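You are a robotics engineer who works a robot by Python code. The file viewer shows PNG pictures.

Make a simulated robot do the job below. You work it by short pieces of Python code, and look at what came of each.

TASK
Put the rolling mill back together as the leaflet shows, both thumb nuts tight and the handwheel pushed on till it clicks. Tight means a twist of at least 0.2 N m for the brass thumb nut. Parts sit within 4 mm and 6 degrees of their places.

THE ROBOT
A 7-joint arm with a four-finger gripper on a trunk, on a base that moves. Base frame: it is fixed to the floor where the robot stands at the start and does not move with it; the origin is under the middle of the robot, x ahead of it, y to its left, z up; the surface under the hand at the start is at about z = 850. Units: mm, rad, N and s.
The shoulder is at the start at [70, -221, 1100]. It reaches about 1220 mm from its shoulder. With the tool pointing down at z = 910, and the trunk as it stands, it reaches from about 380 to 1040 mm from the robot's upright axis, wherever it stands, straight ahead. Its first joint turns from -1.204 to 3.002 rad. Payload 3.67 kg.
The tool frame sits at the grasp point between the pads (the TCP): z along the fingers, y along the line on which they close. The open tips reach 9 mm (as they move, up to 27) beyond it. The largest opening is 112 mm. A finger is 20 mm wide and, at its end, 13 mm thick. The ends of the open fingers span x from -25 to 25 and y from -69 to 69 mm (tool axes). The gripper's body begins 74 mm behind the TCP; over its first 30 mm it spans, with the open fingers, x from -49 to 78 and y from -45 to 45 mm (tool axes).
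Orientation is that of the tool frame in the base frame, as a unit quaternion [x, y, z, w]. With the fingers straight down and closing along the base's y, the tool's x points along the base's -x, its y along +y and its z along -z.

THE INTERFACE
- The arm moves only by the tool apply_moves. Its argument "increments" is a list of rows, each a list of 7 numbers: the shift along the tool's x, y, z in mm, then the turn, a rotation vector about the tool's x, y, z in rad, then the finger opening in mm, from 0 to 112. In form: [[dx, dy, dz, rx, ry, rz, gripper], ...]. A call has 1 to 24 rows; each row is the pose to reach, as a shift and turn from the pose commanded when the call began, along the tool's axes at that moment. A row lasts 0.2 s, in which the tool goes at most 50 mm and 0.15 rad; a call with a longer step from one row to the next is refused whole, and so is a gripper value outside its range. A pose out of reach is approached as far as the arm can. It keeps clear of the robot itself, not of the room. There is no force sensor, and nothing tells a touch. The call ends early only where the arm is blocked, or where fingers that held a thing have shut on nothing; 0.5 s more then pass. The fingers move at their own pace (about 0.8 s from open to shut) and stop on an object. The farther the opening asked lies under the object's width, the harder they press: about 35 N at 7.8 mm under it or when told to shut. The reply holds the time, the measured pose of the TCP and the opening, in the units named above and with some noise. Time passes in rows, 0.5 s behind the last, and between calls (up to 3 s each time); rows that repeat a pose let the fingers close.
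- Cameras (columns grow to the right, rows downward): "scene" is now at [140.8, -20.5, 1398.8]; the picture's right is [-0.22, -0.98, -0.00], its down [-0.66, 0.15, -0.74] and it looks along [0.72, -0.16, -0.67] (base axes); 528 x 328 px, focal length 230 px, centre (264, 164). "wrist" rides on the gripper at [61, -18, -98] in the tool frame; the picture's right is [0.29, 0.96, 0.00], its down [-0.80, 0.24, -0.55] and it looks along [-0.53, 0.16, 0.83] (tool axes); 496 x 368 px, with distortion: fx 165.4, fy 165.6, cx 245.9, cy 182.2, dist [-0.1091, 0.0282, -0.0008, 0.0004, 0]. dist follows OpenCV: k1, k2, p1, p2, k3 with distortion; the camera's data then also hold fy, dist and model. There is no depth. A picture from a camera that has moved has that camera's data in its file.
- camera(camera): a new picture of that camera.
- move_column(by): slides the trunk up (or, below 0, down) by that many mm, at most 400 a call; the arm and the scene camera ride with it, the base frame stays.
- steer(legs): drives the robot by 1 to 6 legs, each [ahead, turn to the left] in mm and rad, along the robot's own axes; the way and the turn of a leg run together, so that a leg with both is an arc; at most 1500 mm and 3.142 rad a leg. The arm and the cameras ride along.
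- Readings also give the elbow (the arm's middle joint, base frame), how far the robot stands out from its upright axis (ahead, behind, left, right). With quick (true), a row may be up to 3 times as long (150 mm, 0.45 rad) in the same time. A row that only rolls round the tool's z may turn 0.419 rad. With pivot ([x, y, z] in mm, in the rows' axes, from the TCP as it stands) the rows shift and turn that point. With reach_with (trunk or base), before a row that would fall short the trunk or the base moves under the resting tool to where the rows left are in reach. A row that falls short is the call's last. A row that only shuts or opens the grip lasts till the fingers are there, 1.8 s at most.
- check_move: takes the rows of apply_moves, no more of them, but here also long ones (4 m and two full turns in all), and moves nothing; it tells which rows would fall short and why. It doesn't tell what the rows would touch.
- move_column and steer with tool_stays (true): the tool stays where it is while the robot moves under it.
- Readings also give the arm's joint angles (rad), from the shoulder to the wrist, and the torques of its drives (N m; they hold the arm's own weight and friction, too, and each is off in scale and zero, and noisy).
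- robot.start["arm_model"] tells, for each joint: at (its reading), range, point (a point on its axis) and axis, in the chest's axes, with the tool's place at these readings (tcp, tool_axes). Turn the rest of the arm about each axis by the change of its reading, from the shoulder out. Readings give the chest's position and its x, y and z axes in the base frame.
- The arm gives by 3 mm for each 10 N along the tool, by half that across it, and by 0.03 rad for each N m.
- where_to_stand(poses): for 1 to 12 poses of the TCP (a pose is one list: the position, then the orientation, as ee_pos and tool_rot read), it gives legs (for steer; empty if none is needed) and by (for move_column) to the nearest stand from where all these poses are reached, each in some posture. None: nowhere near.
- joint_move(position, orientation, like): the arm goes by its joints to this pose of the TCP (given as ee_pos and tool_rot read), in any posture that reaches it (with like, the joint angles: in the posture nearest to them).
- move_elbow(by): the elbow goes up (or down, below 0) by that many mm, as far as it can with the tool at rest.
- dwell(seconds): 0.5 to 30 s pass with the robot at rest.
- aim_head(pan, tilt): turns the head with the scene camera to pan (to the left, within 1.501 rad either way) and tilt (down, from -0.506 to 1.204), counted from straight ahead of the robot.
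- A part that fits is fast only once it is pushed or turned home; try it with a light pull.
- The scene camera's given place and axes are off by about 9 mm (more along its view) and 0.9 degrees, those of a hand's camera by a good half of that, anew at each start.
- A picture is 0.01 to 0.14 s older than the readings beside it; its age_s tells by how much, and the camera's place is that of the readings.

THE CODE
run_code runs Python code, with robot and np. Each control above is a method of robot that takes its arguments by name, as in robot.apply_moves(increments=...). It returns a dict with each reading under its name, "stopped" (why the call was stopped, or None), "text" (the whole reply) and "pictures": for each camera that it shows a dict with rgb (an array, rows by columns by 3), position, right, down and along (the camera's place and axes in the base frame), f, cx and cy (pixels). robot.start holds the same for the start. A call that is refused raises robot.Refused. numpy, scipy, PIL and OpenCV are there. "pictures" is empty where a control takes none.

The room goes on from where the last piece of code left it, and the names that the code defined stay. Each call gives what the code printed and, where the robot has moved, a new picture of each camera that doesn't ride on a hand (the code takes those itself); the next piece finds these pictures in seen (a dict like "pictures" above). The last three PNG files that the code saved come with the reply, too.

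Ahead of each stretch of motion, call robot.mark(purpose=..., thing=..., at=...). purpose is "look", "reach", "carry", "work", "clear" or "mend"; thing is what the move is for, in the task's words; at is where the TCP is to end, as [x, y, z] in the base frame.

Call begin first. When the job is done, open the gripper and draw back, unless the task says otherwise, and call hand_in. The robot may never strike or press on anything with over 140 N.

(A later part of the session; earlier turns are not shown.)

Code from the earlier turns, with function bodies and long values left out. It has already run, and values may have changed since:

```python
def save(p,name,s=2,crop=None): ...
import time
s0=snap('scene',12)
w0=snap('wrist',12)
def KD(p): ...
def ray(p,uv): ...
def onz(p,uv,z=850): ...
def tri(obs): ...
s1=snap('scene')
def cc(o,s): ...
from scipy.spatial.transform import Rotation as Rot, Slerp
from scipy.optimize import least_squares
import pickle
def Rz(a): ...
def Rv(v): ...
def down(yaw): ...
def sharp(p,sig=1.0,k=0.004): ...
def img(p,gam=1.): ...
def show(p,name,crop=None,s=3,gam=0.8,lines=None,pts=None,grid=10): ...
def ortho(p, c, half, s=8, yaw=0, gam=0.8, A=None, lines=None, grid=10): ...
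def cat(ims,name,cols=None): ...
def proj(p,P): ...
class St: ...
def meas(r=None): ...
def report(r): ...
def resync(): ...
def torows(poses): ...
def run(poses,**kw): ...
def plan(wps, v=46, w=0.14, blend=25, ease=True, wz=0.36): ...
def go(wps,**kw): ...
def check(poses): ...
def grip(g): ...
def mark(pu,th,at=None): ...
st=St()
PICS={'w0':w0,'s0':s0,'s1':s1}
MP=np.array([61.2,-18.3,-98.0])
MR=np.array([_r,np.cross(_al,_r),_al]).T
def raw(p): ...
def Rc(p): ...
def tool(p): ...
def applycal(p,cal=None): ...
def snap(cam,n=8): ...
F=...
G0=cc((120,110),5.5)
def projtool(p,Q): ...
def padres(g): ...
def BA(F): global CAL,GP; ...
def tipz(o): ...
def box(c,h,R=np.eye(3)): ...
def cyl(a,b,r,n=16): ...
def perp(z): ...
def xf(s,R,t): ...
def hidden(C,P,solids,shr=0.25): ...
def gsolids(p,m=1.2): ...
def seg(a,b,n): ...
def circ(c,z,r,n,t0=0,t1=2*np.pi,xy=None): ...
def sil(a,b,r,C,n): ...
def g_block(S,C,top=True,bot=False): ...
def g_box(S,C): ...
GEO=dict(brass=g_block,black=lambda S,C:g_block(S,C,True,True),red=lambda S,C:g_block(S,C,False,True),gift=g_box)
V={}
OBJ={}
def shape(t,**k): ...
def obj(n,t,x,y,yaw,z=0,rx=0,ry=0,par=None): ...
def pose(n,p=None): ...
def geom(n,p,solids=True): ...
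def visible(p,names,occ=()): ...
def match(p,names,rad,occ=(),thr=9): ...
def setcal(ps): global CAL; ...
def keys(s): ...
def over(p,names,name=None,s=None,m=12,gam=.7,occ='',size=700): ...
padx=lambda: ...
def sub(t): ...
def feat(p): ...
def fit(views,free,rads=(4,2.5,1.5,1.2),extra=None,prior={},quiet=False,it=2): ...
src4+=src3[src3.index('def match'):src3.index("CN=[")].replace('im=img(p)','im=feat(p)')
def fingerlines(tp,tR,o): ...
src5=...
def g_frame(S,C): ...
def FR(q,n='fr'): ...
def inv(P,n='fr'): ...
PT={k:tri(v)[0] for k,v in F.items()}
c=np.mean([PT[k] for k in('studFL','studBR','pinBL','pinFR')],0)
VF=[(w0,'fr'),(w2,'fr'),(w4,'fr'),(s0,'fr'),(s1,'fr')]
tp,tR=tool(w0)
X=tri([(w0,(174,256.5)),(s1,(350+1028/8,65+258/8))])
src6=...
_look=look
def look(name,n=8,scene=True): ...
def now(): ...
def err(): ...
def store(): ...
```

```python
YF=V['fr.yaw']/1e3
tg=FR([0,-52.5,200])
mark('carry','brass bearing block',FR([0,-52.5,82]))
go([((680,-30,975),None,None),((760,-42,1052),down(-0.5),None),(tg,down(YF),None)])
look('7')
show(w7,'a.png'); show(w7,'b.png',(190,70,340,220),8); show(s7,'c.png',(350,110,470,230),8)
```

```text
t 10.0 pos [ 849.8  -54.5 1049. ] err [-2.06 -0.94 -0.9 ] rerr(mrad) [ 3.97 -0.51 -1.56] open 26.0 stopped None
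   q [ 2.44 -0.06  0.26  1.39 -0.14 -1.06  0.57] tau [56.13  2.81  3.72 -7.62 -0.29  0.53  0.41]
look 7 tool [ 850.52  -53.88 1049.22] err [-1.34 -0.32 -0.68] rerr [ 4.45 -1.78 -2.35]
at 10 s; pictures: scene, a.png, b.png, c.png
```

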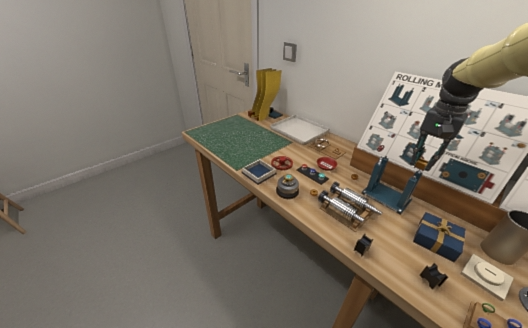

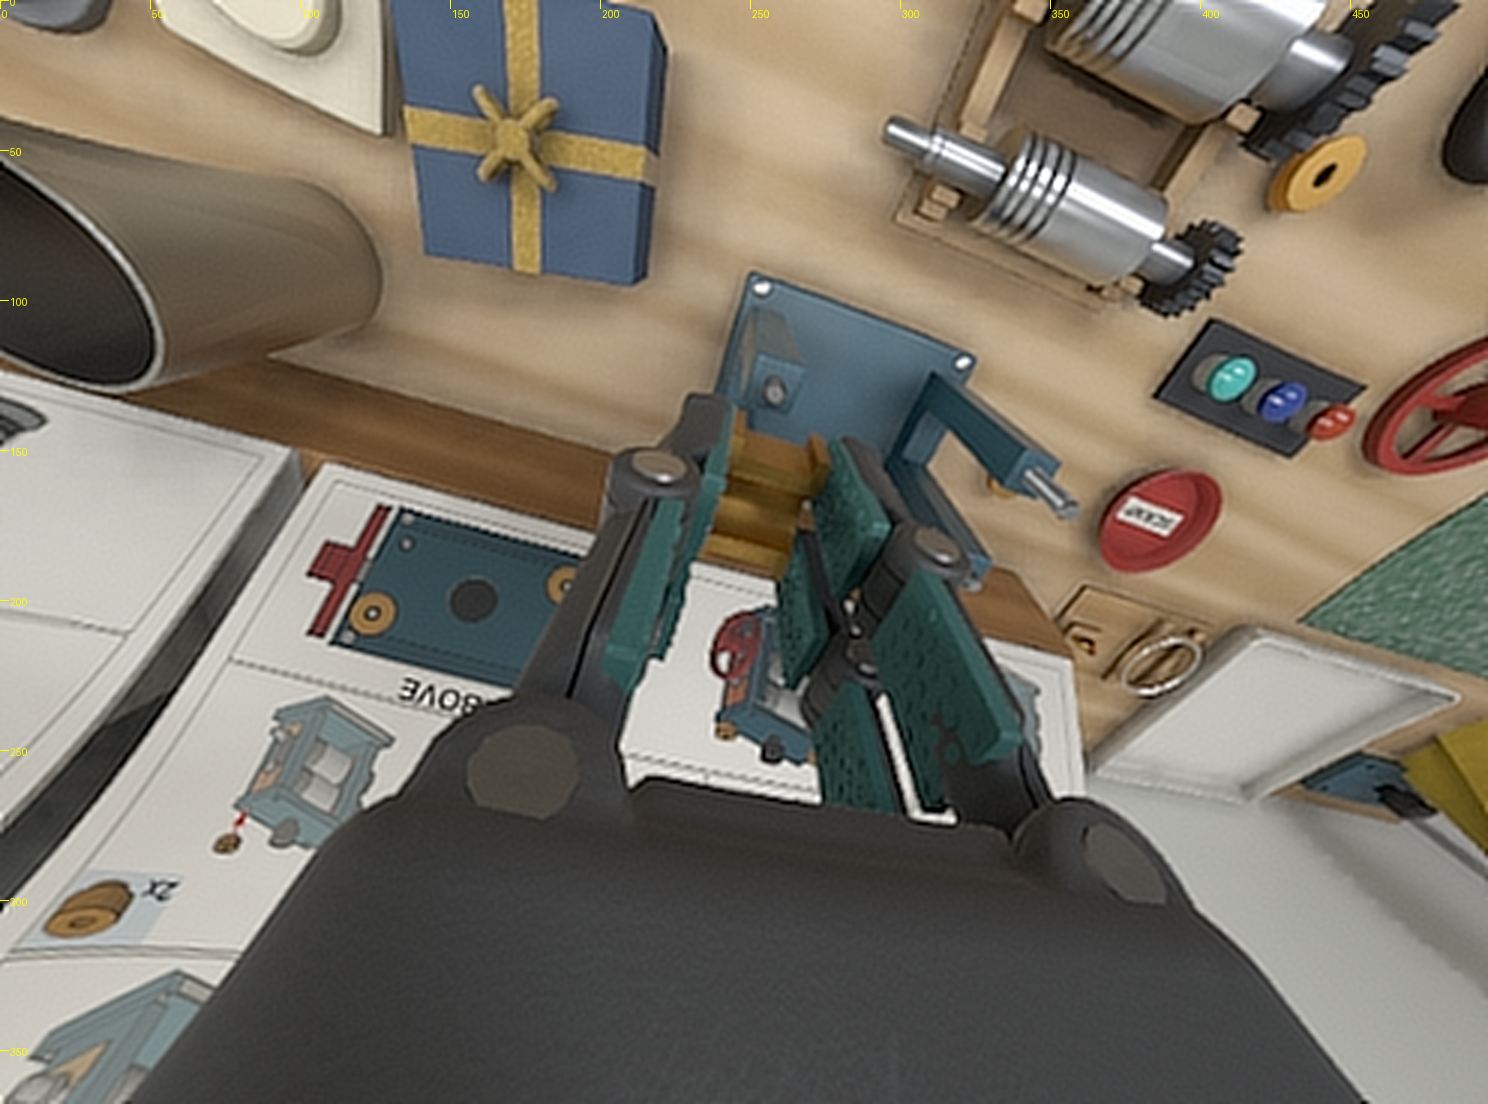

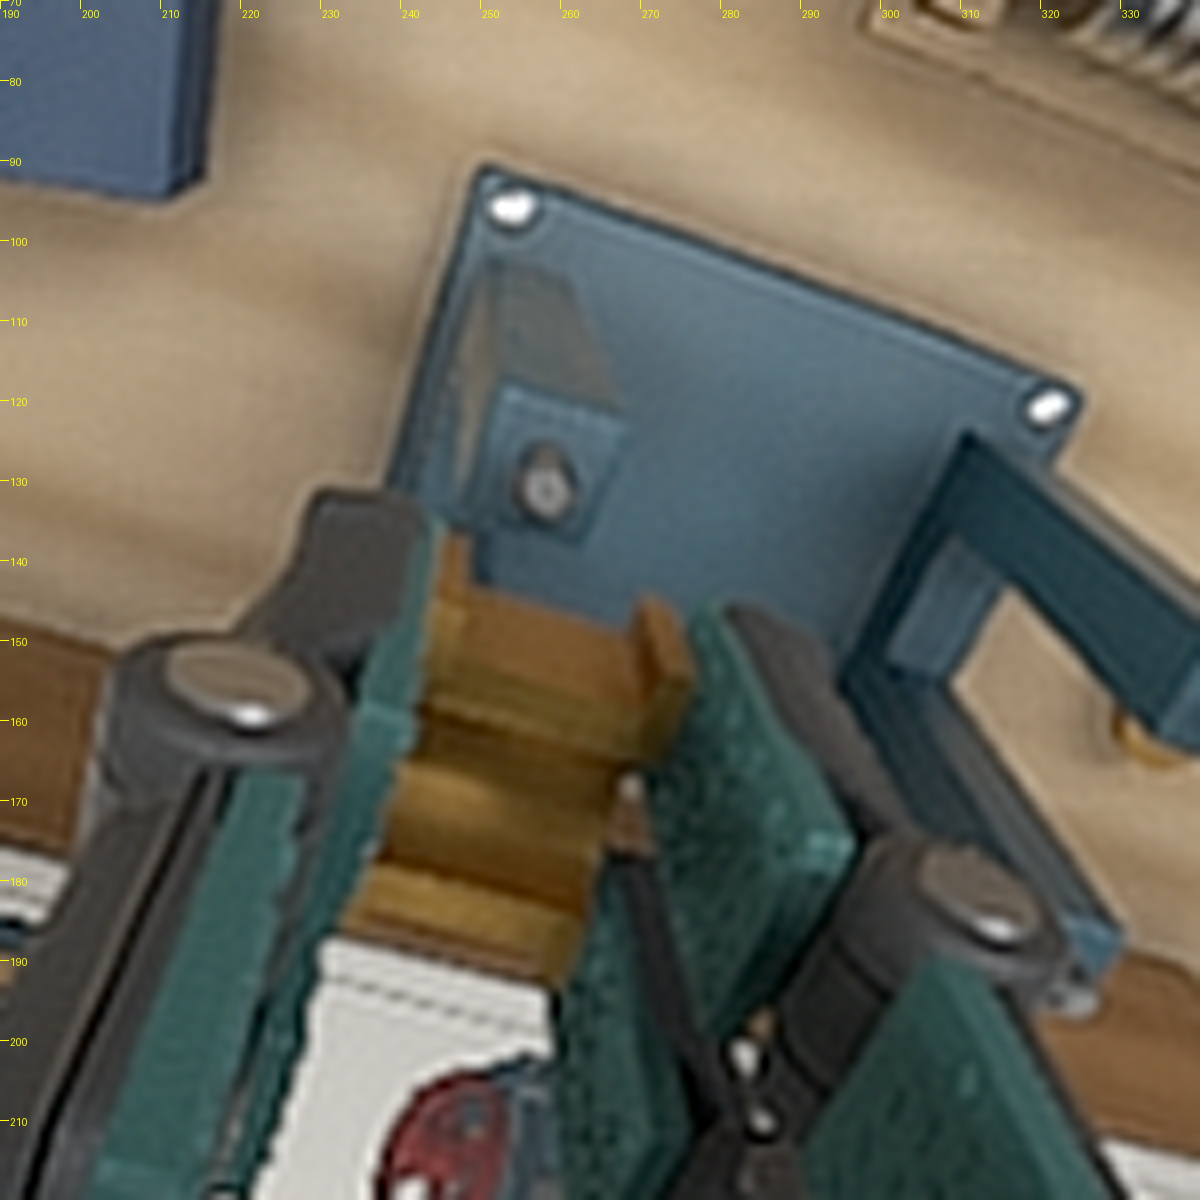

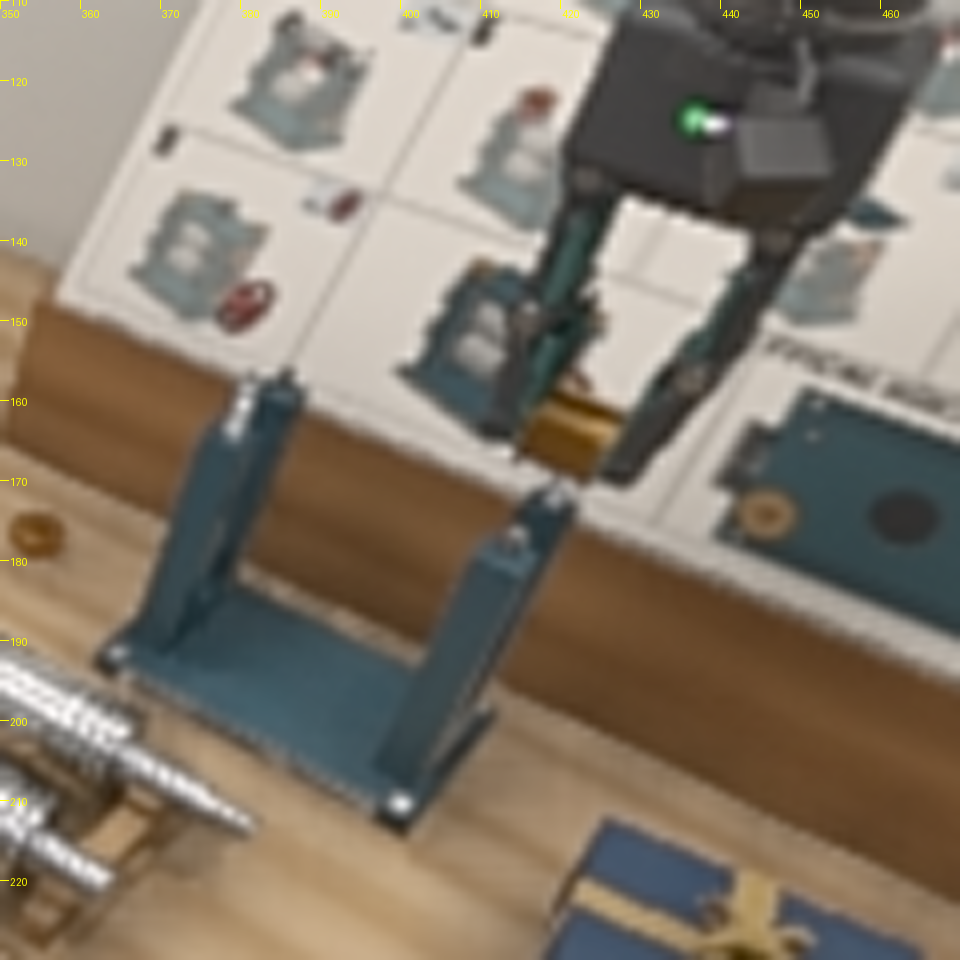

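```python
def adj(names,sp=0.7,sr=2.5):
    pr={};fr=''
    for n in names.split():
        p=PICS[n]; p['adj']='a'+n; p['adjc']=tool(p)[0] if 'dist' in p else raw(p)[0]
        for i in range(6):
            V.setdefault('a%s.%d'%(n,i),0.); pr['a%s.%d'%(n,i)]=sp if i<3 else sr
        fr+=' a'+n
    return fr,pr
s_=src4[src4.index('def fit'):src4.index('def match')].replace("    x=np.array([V[k] for k in K])\n","        if k in prior and k[:2] in ('aw','as'): x00[j]=0\n    x=np.array([V[k] for k in K])\n")
exec(s_)
obj('h1','brass',0,0,0,z=-35,par='tool')
shape('frame',bx=46,by=67,px=23.5,hx=8,hy=8.5,sx=23.5,H=128,tx=7.5,ty=7.5,c=1.0)
gs_=gsolids
def gsolids(p,m=1.2):
    tp,tR=tool(p) if 'dist' in p else p['tool']; o=p.get('open',112); t=tipz(o); S=[]
    for sy in (1,-1):
        for sx in (1,-1):
            S.append(box([sx*15,sy*(o/2+8),t-24],[10+m,8+m*.5,24+m]))
            S.append(box([sx*15,sy*(o/2+13),t-50],[11+m,7+m,7+m]))
        a=np.array([0,sy*(o/2+13),t-50]); b=np.array([0,sy*28,-77.]); z=(a-b)/np.linalg.norm(a-b); x=np.array([1.,0,0])
        S.append(box((a+b)/2,[25+m,8+m,28],np.array([x,np.cross(z,x),z]).T))
    if 'dist' not in p: S+= [box([15,0,-130],[68,50,58]),box([0,0,-250],[60,60,80])]
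    return [xf(s,tR,tp) for s in S]
M=fit([(w6,'h1'),(w7,'h1')],'h1:x,z',rads=(3,2,1.2))
M=fit([(w7,'fr','h1'),(w5,'fr'),(w4,'fr'),(w2,'fr')],'fr frame:by,py',rads=(4,3,2))
fr_,pr_=adj('w0 w2 w4 w5 w6 w7')
VW=[(w0,'br0 k1 k2 gb fr'),(w2,'br0 k1 k2 gb fr'),(w4,'br1 k1 k2 gb fr'),(w5,'br1 k1 k2 gb fr'),(w6,'h1 k1 k2 fr'),(w7,'h1 gb fr'),(s0,'br0 k1 k2 gb fr'),(s1,'br0 k1 k2 gb fr'),(s7,'h1 fr')]
t=time.time()
M=fit(VW,'br1 br0 k1 k2 gb fr h1:x,z,ry frame:bx,by,bh,px,py,hx,hy,H,hs,tx,ty,sx,rs blk brass:h black:h gift T cal gp'+fr_,rads=(2.5,1.5,1.2),extra=padx,prior=pr_); print(time.time()-t)
over(w7,'fr h1','a.png',size=1400); cat([over(w5,'fr',size=750),over(w6,'fr',size=750)],'b.png')
```

```text
n 88 med 0.205
h1.x -1.09(0.18)  h1.z -33.53(0.36)
n 526 med 0.421
fr.x 866.32(0.09)  fr.y -2.49(0.06)  fr.yaw -275.96(1.29)  frame.by 68.76(0.14)  frame.py 52.25(0.07)
n 4029 med 0.212
br1.x 673.88(0.33)  br1.y -29.34(0.22)  br1.yaw -913.80(4.71)  br0.x 639.29(0.32)  br0.y -79.06(0.25)  br0.yaw -925.65(6.23)  k1.x 605.92(0.28)  k1.y 19.68(0.21)  k1.yaw -318.43(2.38)  k2.x 607.21(0.32)  k2.y -143.82(0.27)  k2.yaw 859.72(3.49)  gb.x 753.79(0.38)  gb.y -155.11(0.31)  gb.yaw -136.38(2.21)  fr.x 867.33(0.38)  fr.y -3.92(0.27)  fr.yaw -266.60(1.93)  h1.x -1.48(0.41)  h1.z -36.08(1.47)  h1.ry 4.98(10.69)  frame.bx 47.87(0.17)  frame.by 68.49(0.14)  frame.bh 9.96(0.28)  frame.px 24.04(0.08)  frame.py 52.92(0.08)  frame.hx 8.33(0.11)  frame.hy 8.73(0.08)  frame.H 126.86(0.23)  frame.hs 31.38(0.31)  frame.tx 8.98(0.16)  frame.ty 8.74(0.13)  frame.sx 25.07(0.22)  frame.rs 2.61(0.15)  blk.a 18.57(0.05)  blk.b 12.83(0.03)  blk.ai 14.50(0.05)  blk.bi 9.48(0.06)  blk.r 9.09(0.04)  brass.h 19.42(0.29)  black.h 41.77(0.14)  gift.a 49.68(0.12)  gift.b 49.68(0.11)  gift.h 41.47(0.23)  T.z 849.31(1.38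)  cal.0 -3.31(0.33)  cal.1 -2.60(0.79)  cal.2 -0.16(1.17)  cal.3 0.34(1.29)  cal.4 -12.64(1.33)  cal.5 -20.43(1.32)  cal.6 1.15(1.34)  cal.7 -3.27(1.65)  cal.8 3.37(0.91)  cal.9 -2.54(1.79)  cal.10 1.31(1.67)  cal.11 -10.01(0.74)  gp.0 23.98(0.16)  gp.1 5.83(0.14)  gp.2 43.85(0.30)  gp.3 7.97(1.25)  gp.4 21.68(1.41)  gp.5 25.37(1.42)  gp.6 111.89(0.54)  gp.7 70.04(0.42)  gp.8 55.58(0.39)  gp.9 1.32(0.18)  aw0.0 0.34(0.36)  aw0.1 0.09(0.32)  aw0.2 0.29(0.42)  aw0.3 1.33(1.23)  aw0.4 3.44(1.29)  aw0.5 2.19(1.12)  aw2.0 0.13(0.34)  aw2.1 0.23(0.31)  aw2.2 1.22(0.36)  aw2.3 -4.68(1.30)  aw2.4 0.45(1.47)  aw2.5 -1.50(1.14)  aw4.0 0.41(0.31)  aw4.1 -0.09(0.30)  aw4.2 -0.38(0.33)  aw4.3 -0.43(1.42)  aw4.4 -0.64(1.32)  aw4.5 0.49(1.11)  aw5.0 0.03(0.30)  aw5.1 0.06(0.30)  aw5.2 -0.38(0.31)  aw5.3 -0.67(1.40)  aw5.4 -0.15(1.31)  aw5.5 0.25(1.09)  aw6.0 -0.86(0.30)  aw6.1 -0.25(0.30)  aw6.2 -0.34(0.32)  aw6.3 -0.62(1.50)  aw6.4 -1.10(1.41)  aw6.5 1.03(1.10)  aw7.0 -0.38(0.34)  aw7.1 0.04(0.33)  aw7.2 -0.48(0.37)  aw7.3 1.25(1.46)  aw7.4 -0.01(1.67)  aw7.5 -1.55(1.39)
15.509662866592407
at 10 s; pictures: a.png, b.png
```

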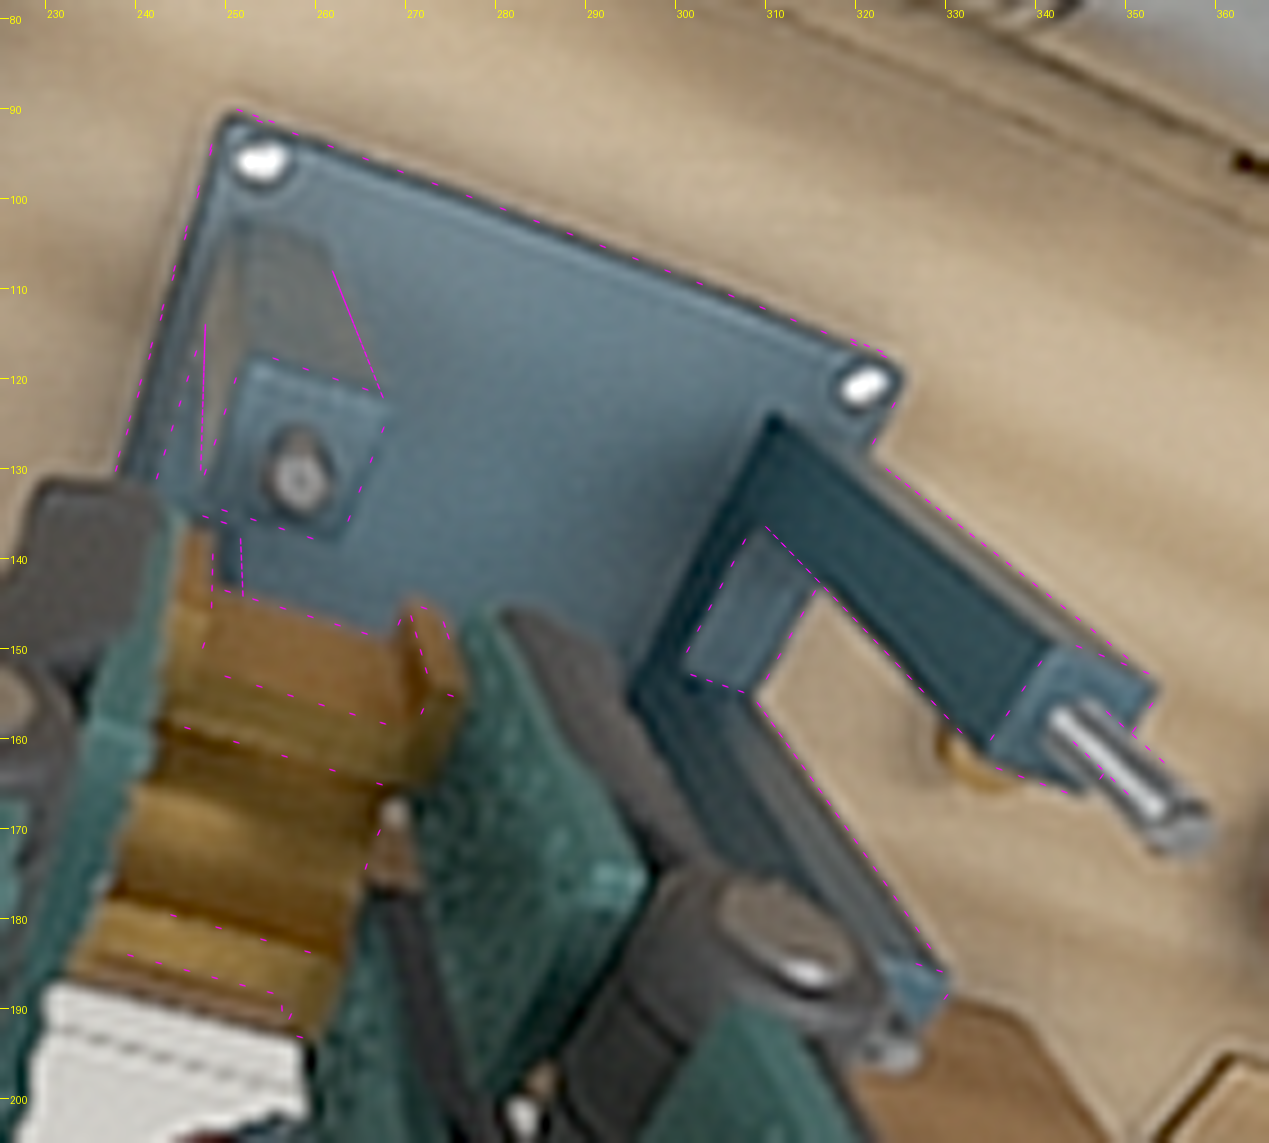

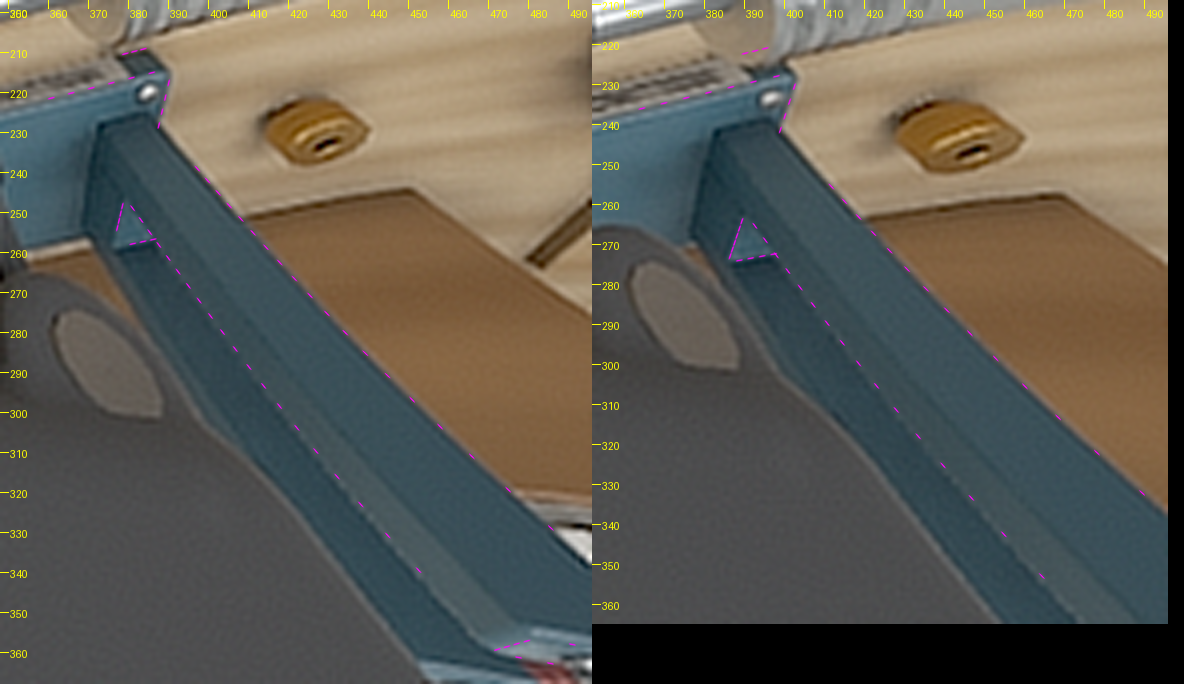

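```python
def tool(p):
    p0,R0=raw(p); R=R0@MR.T; t=p0-R@MP
    if 'adj' in p and 'adjc' in p:
        a=np.array([V.get(p['adj']+'.%d'%i,0) for i in range(6)]); Q=Rv(a[3:]/1e3); c=p['adjc']; return c+Q@(t-c)+a[:3],Q@R
    return t,R
def adj(names,sp=0.6,sr=2.0):
    pr={};fr=''
    for n in names.split():
        p=PICS[n]
        if 'adj' not in p: p['adjc']=tool(p)[0] if 'dist' in p else raw(p)[0]; p['adj']='a'+n
        for i in range(6):
            V.setdefault('a%s.%d'%(n,i),0.); pr['a%s.%d'%(n,i)]=np.broadcast_to(sp,3)[i] if i<3 else np.broadcast_to(sr,3)[i-3]
        fr+=' a'+n
    return fr,pr
shape('frame',sx=24,rs=3.7,tx=8,ty=8.2)
fr_,pr_=adj('w0 w2 w4 w5 w6 w7')
M=fit(VW,'br1 br0 k1 k2 gb fr h1:x,z,ry frame:bx,by,bh,px,py,hx,hy,H,hs,tx,ty blk brass:h black:h gift T cal gp'+fr_,rads=(1.5,1.2),extra=padx,prior=pr_)
def rel(w,n,ref='fr'):
    t,R=pose(n,w); t0,R0=pose(ref,w); return (t-t0)@R0, 1000*Rot.from_matrix(R0.T@R).as_rotvec()
def aim(w,n,q,ref='fr',Rq=np.eye(3)):
    # commanded pose that puts the held thing n at q (ref axes), from picture w taken at the present command
    t,R=pose(n,w); t0,R0=pose(ref,w); tp,tR=tool(w); D=R0@Rq@R.T
    return w['cp']+(t0+R0@np.array(q,float)+D@(tp-t))-tp, D@w['cR']
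print(rel(w7,'h1')); V['h1.ry']=0
p,R=aim(w7,'h1',[0,-V['frame.py'],V['frame.H']+4]); print(p)
go([(p,R,None,25)])
look('8')
show(w8,'a.png',(215,105,305,205),12,gam=.6)
fr_,pr_=adj('w8',1.5,3)
M=fit([(w8,'fr gb','h1')],fr_,rads=(2,1.5,1.2),prior=pr_); print(rel(w8,'h1'))
over(w8,'fr h1','b.png',size=1400)
```

```text
n 4022 med 0.199
br1.x 674.32(0.41)  br1.y -29.25(0.29)  br1.yaw -912.81(4.77)  br0.x 639.90(0.40)  br0.y -78.88(0.31)  br0.yaw -924.60(6.29)  k1.x 606.60(0.35)  k1.y 19.54(0.29)  k1.yaw -319.58(2.41)  k2.x 607.97(0.39)  k2.y -143.41(0.33)  k2.yaw 863.07(3.52)  gb.x 754.19(0.47)  gb.y -154.68(0.38)  gb.yaw -135.01(2.26)  fr.x 867.25(0.55)  fr.y -3.72(0.37)  fr.yaw -263.58(2.04)  h1.x -1.09(0.29)  h1.z -35.01(1.35)  h1.ry 5.07(9.72)  frame.bx 47.88(0.18)  frame.by 68.29(0.15)  frame.bh 10.00(0.28)  frame.px 24.04(0.08)  frame.py 52.83(0.10)  frame.hx 8.31(0.10)  frame.hy 8.69(0.08)  frame.H 126.43(0.25)  frame.hs 31.15(0.31)  frame.tx 8.87(0.16)  frame.ty 8.82(0.13)  blk.a 18.61(0.05)  blk.b 12.77(0.03)  blk.ai 14.46(0.05)  blk.bi 9.49(0.06)  blk.r 9.05(0.04)  brass.h 19.36(0.29)  black.h 41.67(0.14)  gift.a 49.47(0.13)  gift.b 49.60(0.11)  gift.h 41.41(0.22)  T.z 850.24(1.37)  cal.0 -3.32(0.17)  cal.1 -2.32(0.71)  cal.2 -0.09(1.14)  cal.3 -0.19(1.13)  cal.4 -11.85(1.21)  cal.5 -21.95(1.07)  cal.6 1.46(1.45)  cal.7 -4.48(1.66)  cal.8 3.03(0.91)  cal.9 -2.89(1.82)  cal.10 0.72(1.83)  cal.11 -10.17(0.75)  gp.0 23.95(0.16)  gp.1 5.82(0.14)  gp.2 43.70(0.31)  gp.3 8.18(1.25)  gp.4 22.34(1.29)  gp.5 24.97(1.29)  gp.6 111.98(0.49)  gp.7 69.84(0.38)  gp.8 55.59(0.36)  gp.9 1.41(0.18)  aw0.0 0.07(0.44)  aw0.1 0.08(0.44)  aw0.2 -0.10(0.41)  aw0.3 1.20(1.32)  aw0.4 1.81(1.36)  aw0.5 0.98(0.93)  aw2.0 0.34(0.32)  aw2.1 -0.37(0.34)  aw2.2 1.15(0.33)  aw2.3 -1.31(1.46)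  aw2.4 -0.47(1.39)  aw2.5 -1.91(0.95)  aw4.0 0.97(0.26)  aw4.1 0.30(0.28)  aw4.2 -0.17(0.29)  aw4.3 -1.69(1.27)  aw4.4 -0.54(1.13)  aw4.5 -0.49(0.89)  aw5.0 0.38(0.25)  aw5.1 0.21(0.27)  aw5.2 -0.16(0.28)  aw5.3 -1.28(1.21)  aw5.4 -0.28(1.13)  aw5.5 -0.50(0.86)  aw6.0 -0.56(0.26)  aw6.1 -0.13(0.27)  aw6.2 -0.03(0.29)  aw6.3 -0.16(1.30)  aw6.4 -1.00(1.23)  aw6.5 0.51(0.87)  aw7.0 -0.77(0.39)  aw7.1 0.27(0.37)  aw7.2 -0.46(0.34)  aw7.3 1.24(1.36)  aw7.4 -0.50(1.46)  aw7.5 -1.90(1.20)
(array([ -4.96, -52.51, 163.51]), array([6.09, 4.33, 2.28]))
[ 856.65  -54.96 1016.82]
t 11.4 pos [ 855.7  -54.8 1015.5] err [-0.95  0.16 -1.32] rerr(mrad) [-2.25 -1.28 -1.53] open 26.0 stopped None
   q [ 2.4  -0.07  0.25  1.39 -0.15 -1.03  0.57] tau [58.49  3.32  4.55 -7.64 -0.08  0.49  0.34]
look 8 tool [ 855.56  -55.12 1016.93] err [-1.09 -0.17  0.11] rerr [-1.87  1.66 -1.21]
n 270 med 0.192
aw8.0 -1.24(0.16)  aw8.1 0.83(0.14)  aw8.2 -0.90(0.16)  aw8.3 2.15(0.97)  aw8.4 -4.37(1.23)  aw8.5 -1.79(0.65)
(array([ -0.33, -52.38, 130.78]), array([-5.12, -1.77,  1.24]))
at 11 s; pictures: scene, a.png, b.png
```

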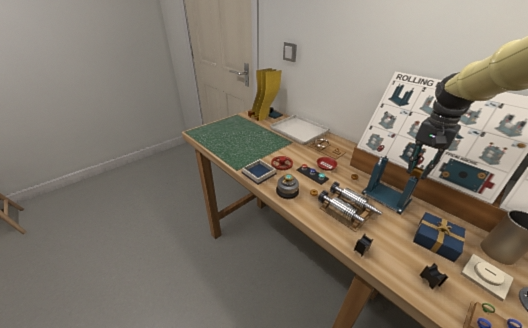

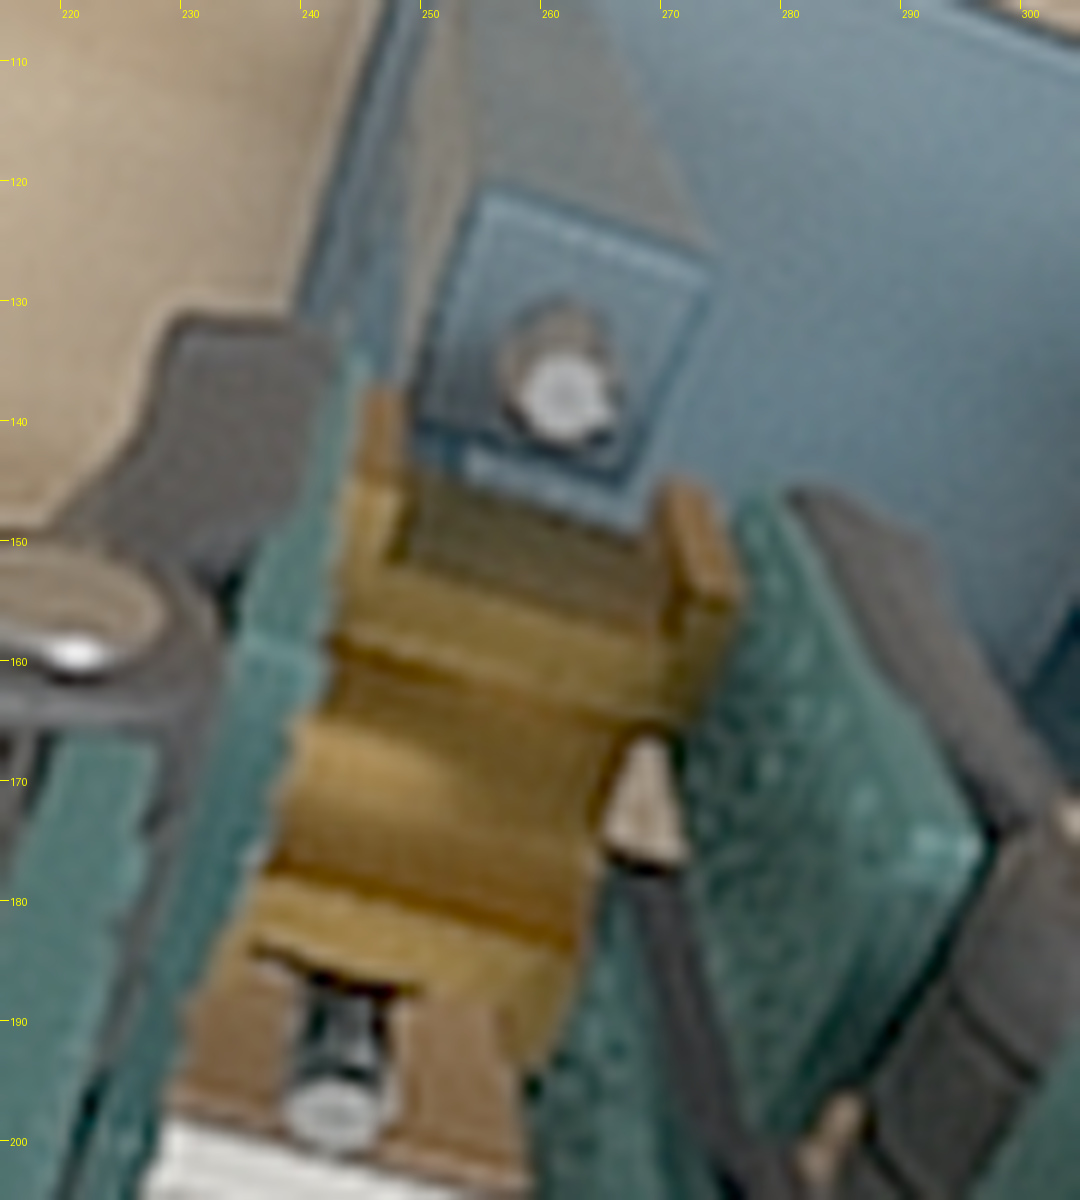

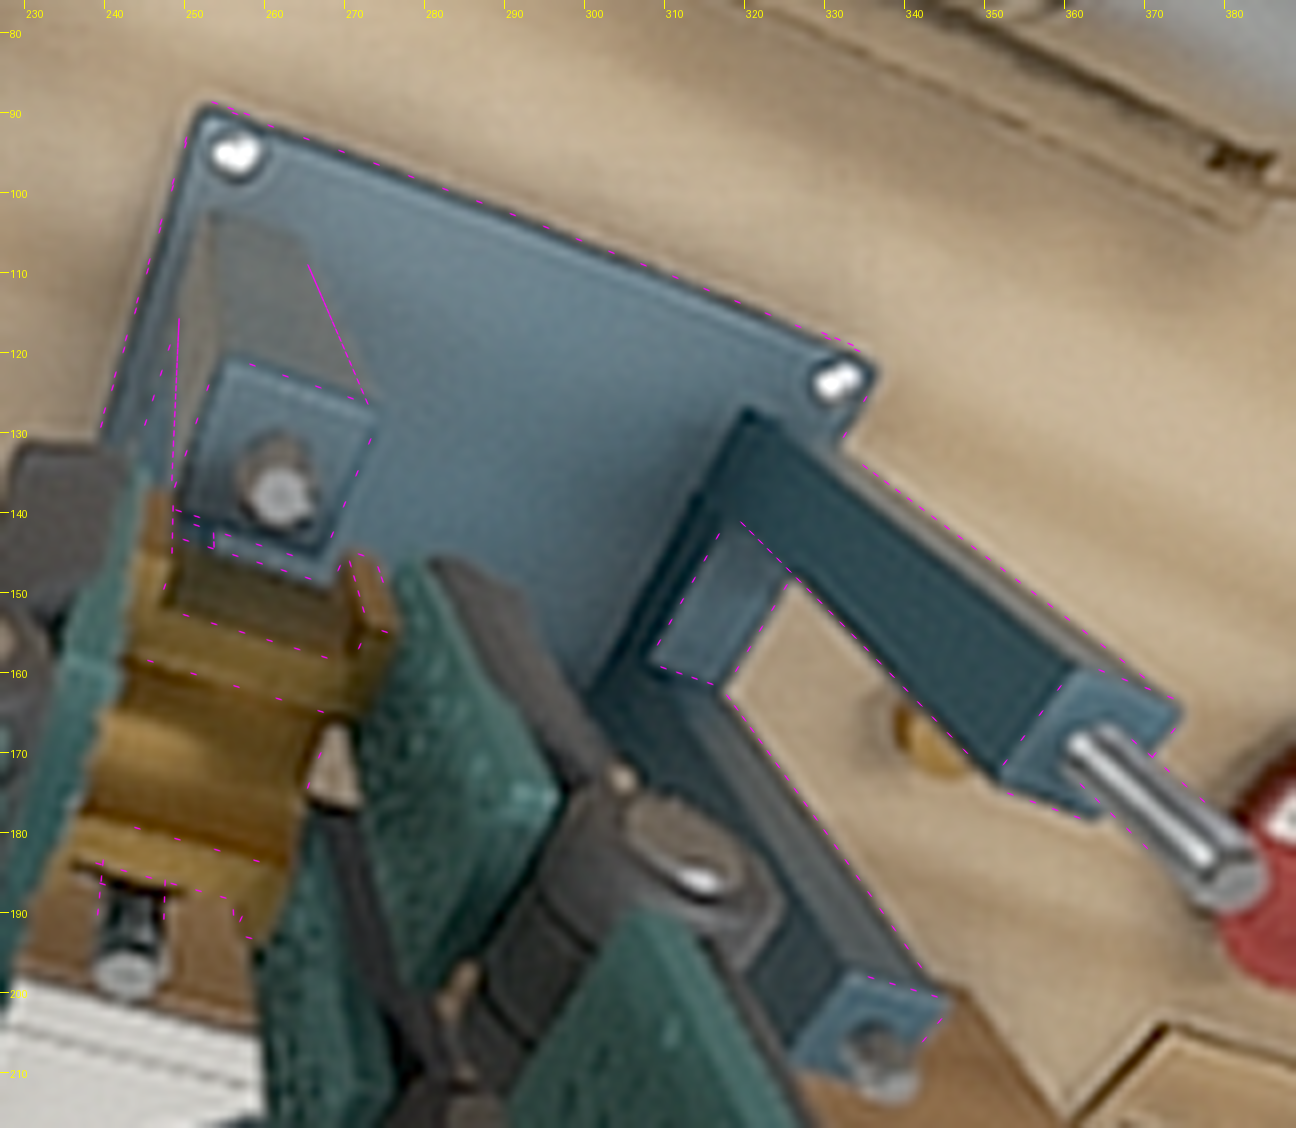

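```python
def onaxis(p,uv,a,d=np.array([0,0,1.])):
    r=ray(p,uv); s=np.linalg.lstsq(np.c_[r,-d],a-p['position'],rcond=None)[0]; return s[1],np.linalg.norm(p['position']+r*s[0]-a-d*s[1])
print('stud',onaxis(w8,(243,197.7),FR([24,-52.8,0])),onaxis(w8,(381.6,185.3),FR([-24,52.8,0])),'pin',onaxis(w8,(262,138),FR([-24,-52.8,0])))
p,R=aim(w8,'h1',[0,-V['frame.py']+.1,V['frame.H']-14]); print(p)
go([(p,R,None,10)])
look('9',scene=False)
show(w9,'a.png',(215,105,305,225),10,gam=.6)
M=fit([(w9,'h1','fr')],'h1:x,z',rads=(3,2,1.2))
fr_,pr_=adj('w9',1.5,3)
M=fit([(w9,'fr gb','h1')],fr_,rads=(2,1.5,1.2),prior=pr_); print(rel(w9,'h1'))
```

```text
stud (np.float64(154.01033895548636), np.float64(0.07943738920298672)) (np.float64(154.12359974336758), np.float64(0.47977836217080977)) pin (np.float64(136.9848325842094), np.float64(0.2483306795377642))
[856.89 -55.57 998.47]
t 12.5 pos [855.2 -54.8 998.2] err [-1.69  0.77 -0.27] rerr(mrad) [-5.41  0.07 -0.3 ] open 26.0 stopped None
   q [ 2.38 -0.06  0.26  1.4  -0.17 -1.    0.59] tau [57.34  2.7   3.13 -5.42 -0.31  0.45  0.17]
look 9 tool [855.69 -55.17 997.69] err [-1.2   0.4  -0.78] rerr [-6.48  1.99  1.25]
n 38 med 0.263
h1.x -1.57(0.28)  h1.z -33.98(0.56)
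n 268 med 0.208
aw9.0 -1.36(0.13)  aw9.1 0.29(0.11)  aw9.2 0.94(0.14)  aw9.3 0.72(0.88)  aw9.4 -2.98(1.16)  aw9.5 -3.72(0.64)
(array([ -0.72, -52.97, 114.41]), array([-6.28,  0.1 ,  0.52]))
at 13 s; pictures: scene, a.png
```

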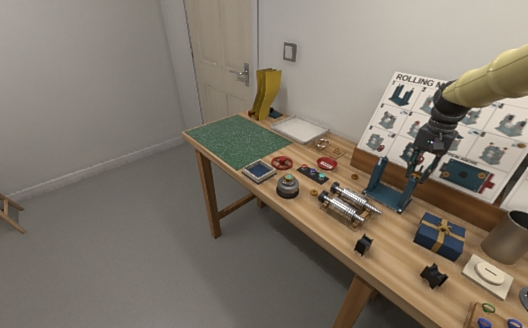

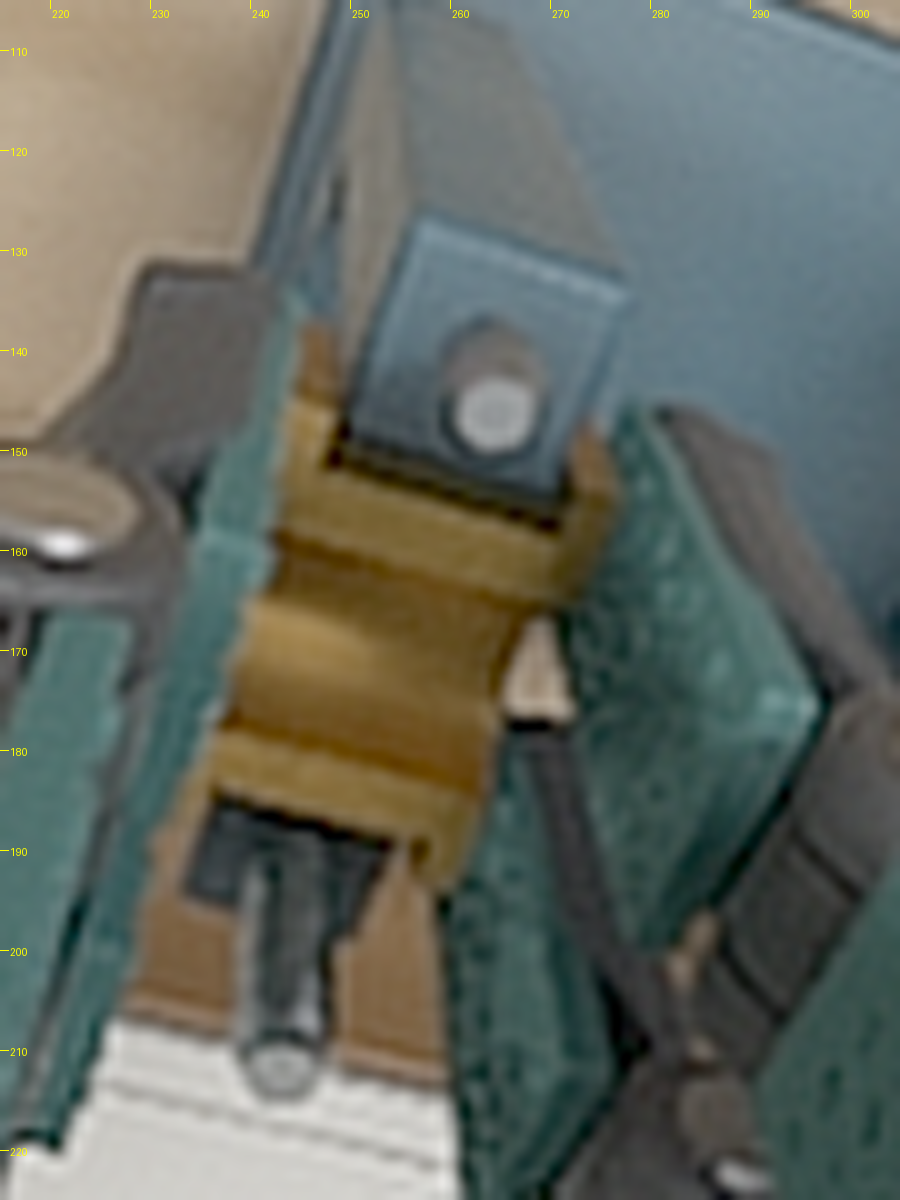

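```python
shape('frame',Hs=154,Hp=137)
p=st.p.copy(); p[2]=933; p[:2]+=0.4*Rz(YF)[:2,0]
go([(p,None,None,22)])
look('10',scene=False)
mark('clear','brass bearing block',p+[0,0,115])
grip(38)
go([(p+[0,0,115],None,None,40)])
look('11')
cat([show(w10,None,(170,100,370,300),4,gam=.6),show(w11,None,(210,80,310,180),8,gam=.6)],'a.png'); show(s11,'b.png',(350,140,450,230),9)
print(onz(w2,(235,14),0),onz(w2,(235,14),300),onz(w0,(288,27),300),tri([(w2,(235,14)),(w0,(280,27))]),onz(s1,(24,232),0),onz(s1,(216,238),0),onz(s0,(243,297),0))
for uv in [(248.5,116.5),(257,120),(271,112),(274,118.5),(260,121),(266,120)]: print(uv,onz(s1,uv,850))
```

```text
t 13.8 pos [856.3 -56.6 932.9] err [-0.98 -0.93 -0.1 ] rerr(mrad) [-1.45 -0.45 -4.27] open 26.0 stopped None
   q [ 2.31 -0.07  0.25  1.42 -0.17 -0.91  0.59] tau [58.48  4.8   2.6  -6.65 -0.4   0.84  0.16]
look 10 tool [855.3  -55.03 933.54] err [-1.97  0.64  0.54] rerr [-1.03 -0.19 -0.29]
t 14.4 pos [856.2 -56.1 932.8] err [-1.08 -0.43 -0.2 ] rerr(mrad) [-1.71 -2.44 -4.27] open 37.7 stopped None
   q [ 2.31 -0.07  0.25  1.42 -0.17 -0.9   0.59] tau [56.75  3.53  4.08 -6.08  0.04  0.45  0.28]
t 15.8 pos [ 857.4  -56.4 1047.7] err [ 0.12 -0.73 -0.3 ] rerr(mrad) [ 0.53 -0.71 -4.27] open 37.7 stopped None
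   q [ 2.43 -0.06  0.26  1.37 -0.15 -1.07  0.57] tau [56.16  3.07  4.08 -7.93 -0.11  0.39  0.3 ]
look 11 tool [ 856.57  -56.32 1048.48] err [-0.7  -0.65  0.48] rerr [ 0.03 -0.85 -1.74]
[264.24 -57.11   0.  ] [343.93 -51.32 300.  ] [314.38  66.96 300.  ] (array([ 549.94,  -31.36, 1141.36]), [17.322177520612424, 17.32217752061258]) [ 134.02 2123.24    0.  ] [849.17 890.77   0.  ] [598.27 -13.65   0.  ]
(248.5, 116.5) [1168.09  794.64  850.  ]
(257, 120) [1154.87  726.02  850.  ]
(271, 112) [1297.95  717.13  850.  ]
(274, 118.5) [1225.63  654.37  850.  ]
(260, 121) [1153.   704.4  850. ]
(266, 120) [1182.92  682.73  850.  ]
at 16 s; pictures: scene, a.png, b.png
```

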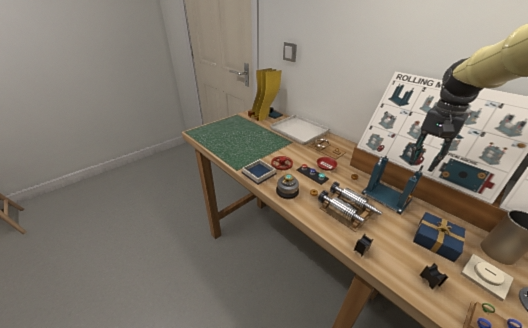

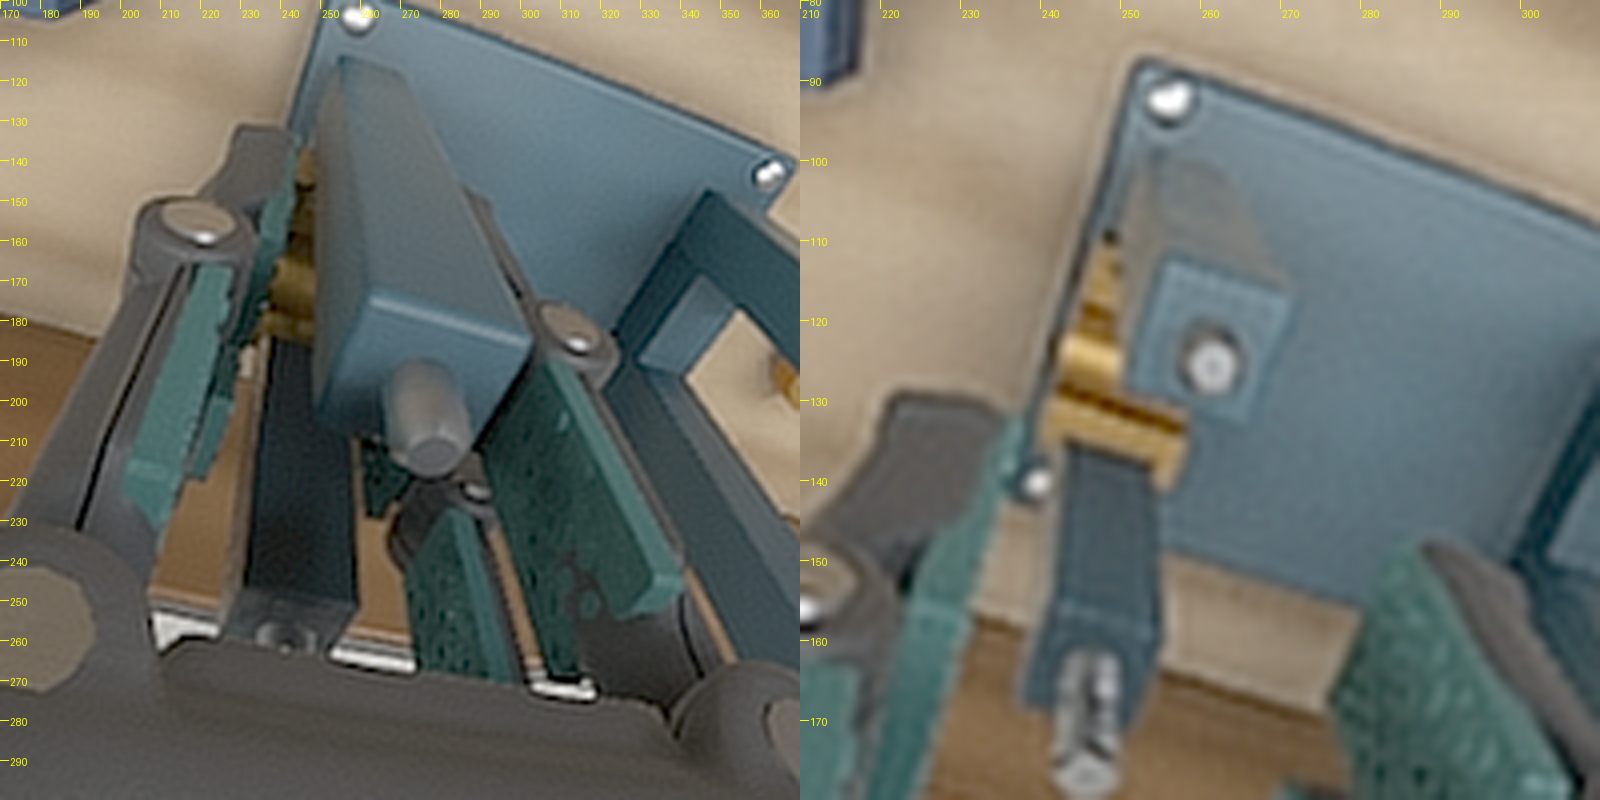

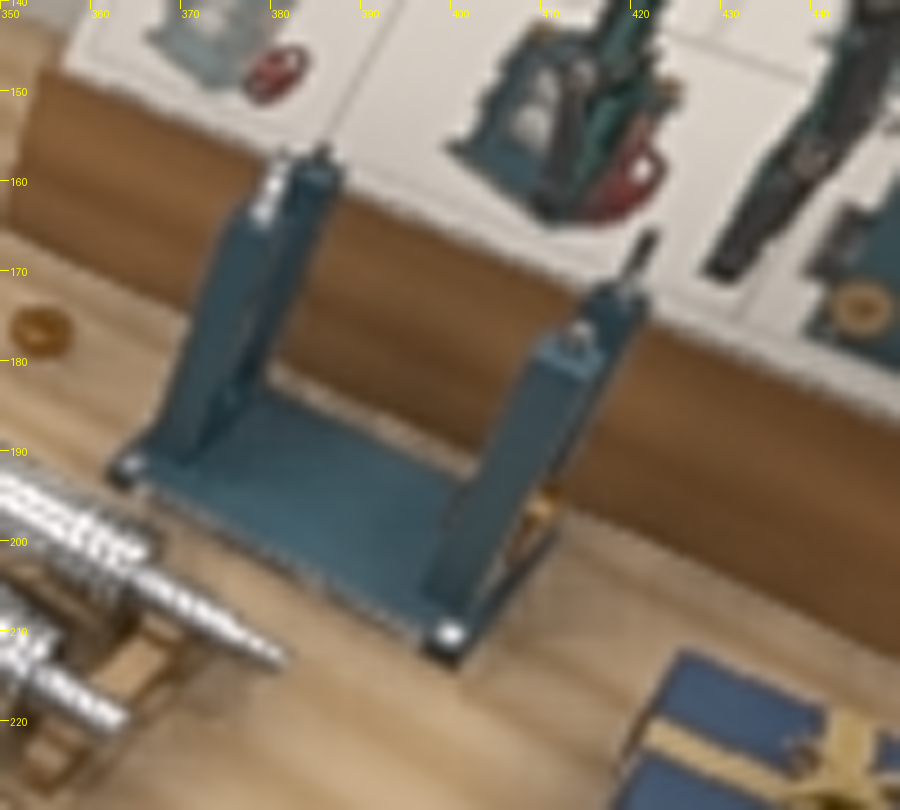

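```python
obj('bR','brass',0,-52.8,0,z=31,par='fr')
fr_,pr_=adj('w11 w10',1.5,3)
M=fit([(w11,'fr gb bR'),(w10,'fr')],fr_+' bR:x,y,z',rads=(2,1.5,1.2),prior=pr_)
def resync(): st.p,st.R=now()
def arc(b,legs):
    x,y,h=b
    for a,t in legs:
        c=a*np.sinc(t/2/np.pi); x+=c*np.cos(h+t/2); y+=c*np.sin(h+t/2); h+=t
    return np.array([x,y,h])
def base(): 
    b=np.array(st.r['robot x, y, heading'],float); ax=st.r['chest axes'][0]; b[2]=np.arctan2(ax[1],ax[0]); return b
b=base(); tgt=np.array([338,693,.15])
mk=lambda z:[[100.,float(z[0])],[float(z[1]),0.],[100.,float(tgt[2]-b[2]-z[0])]]
z=least_squares(lambda z:(arc(b,mk(z))-tgt)[:2],[1.1,600]).x; print(mk(z))
mark('reach','second brass bearing block',(960,640,1150))
go([((600,-150,1150),down(-0.3),56)])
r=robot.steer(legs=mk(z)); st.r=r; resync(); print(r['text'])
r=robot.aim_head(pan=-0.45,tilt=0.62); st.r=r
look('12')
show(s12,'a.png'); show(w12,'b.png')
```

```text
n 587 med 0.199
aw11.0 -1.16(0.20)  aw11.1 0.39(0.15)  aw11.2 -0.78(0.21)  aw11.3 1.16(0.98)  aw11.4 -2.92(1.27)  aw11.5 -1.96(0.68)  aw10.0 -0.79(0.12)  aw10.1 -0.42(0.07)  aw10.2 0.21(0.14)  aw10.3 -0.70(1.07)  aw10.4 -1.35(1.00)  aw10.5 -0.99(1.08)  bR.x -2.97(0.61)  bR.y -54.46(0.17)  bR.z 44.91(2.04)
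[[100.0, 1.250853990119461], [608.1090110965312, 0.0], [100.0, -1.1008539901194612]]
t 18.1 pos [ 598.4 -150.  1150.8] err [-1.6  0.   0.8] rerr(mrad) [-2.57 -3.66 -1.04] open 56.3 stopped None
   q [ 2.96  0.15  0.26  2.01 -0.23 -1.    0.66] tau [30.   -3.52  6.02 -6.48 -0.12  0.41  0.23]
clock: 27.3
ee_pos: [955.7, 623.8, 1152.6]
tool_rot: [0.077, 0.997, 0.0, 0.0]
opening: 56.3
joint angles: [2.958, 0.152, 0.262, 2.009, -0.23, -1.007, 0.661]
joint torques: [30.23, -4.24, 6.01, -6.41, -0.33, 0.36, 0.27]
elbow: [581.0, 427.7, 1598.8]
trunk travel left (down, up): [-548.0, 292.0]
robot x, y, heading: [342.8, 685.6, 0.15]
stands out: [663.0, 280.0, 300.0, 365.0]
chest position: [341.9, 684.9, 1099.9]
chest axes: [[0.989, 0.148, 0.0002], [-0.148, 0.989, 0.0001], [-0.0002, -0.0001, 1.0]]
head pan, tilt: [0.552, 0.618]
look 12 tool [ 956.65  624.35 1151.18] err [ 0.47  0.36 -0.31] rerr [-0.13  0.2   1.12]
at 29 s; pictures: scene, a.png, b.png
```

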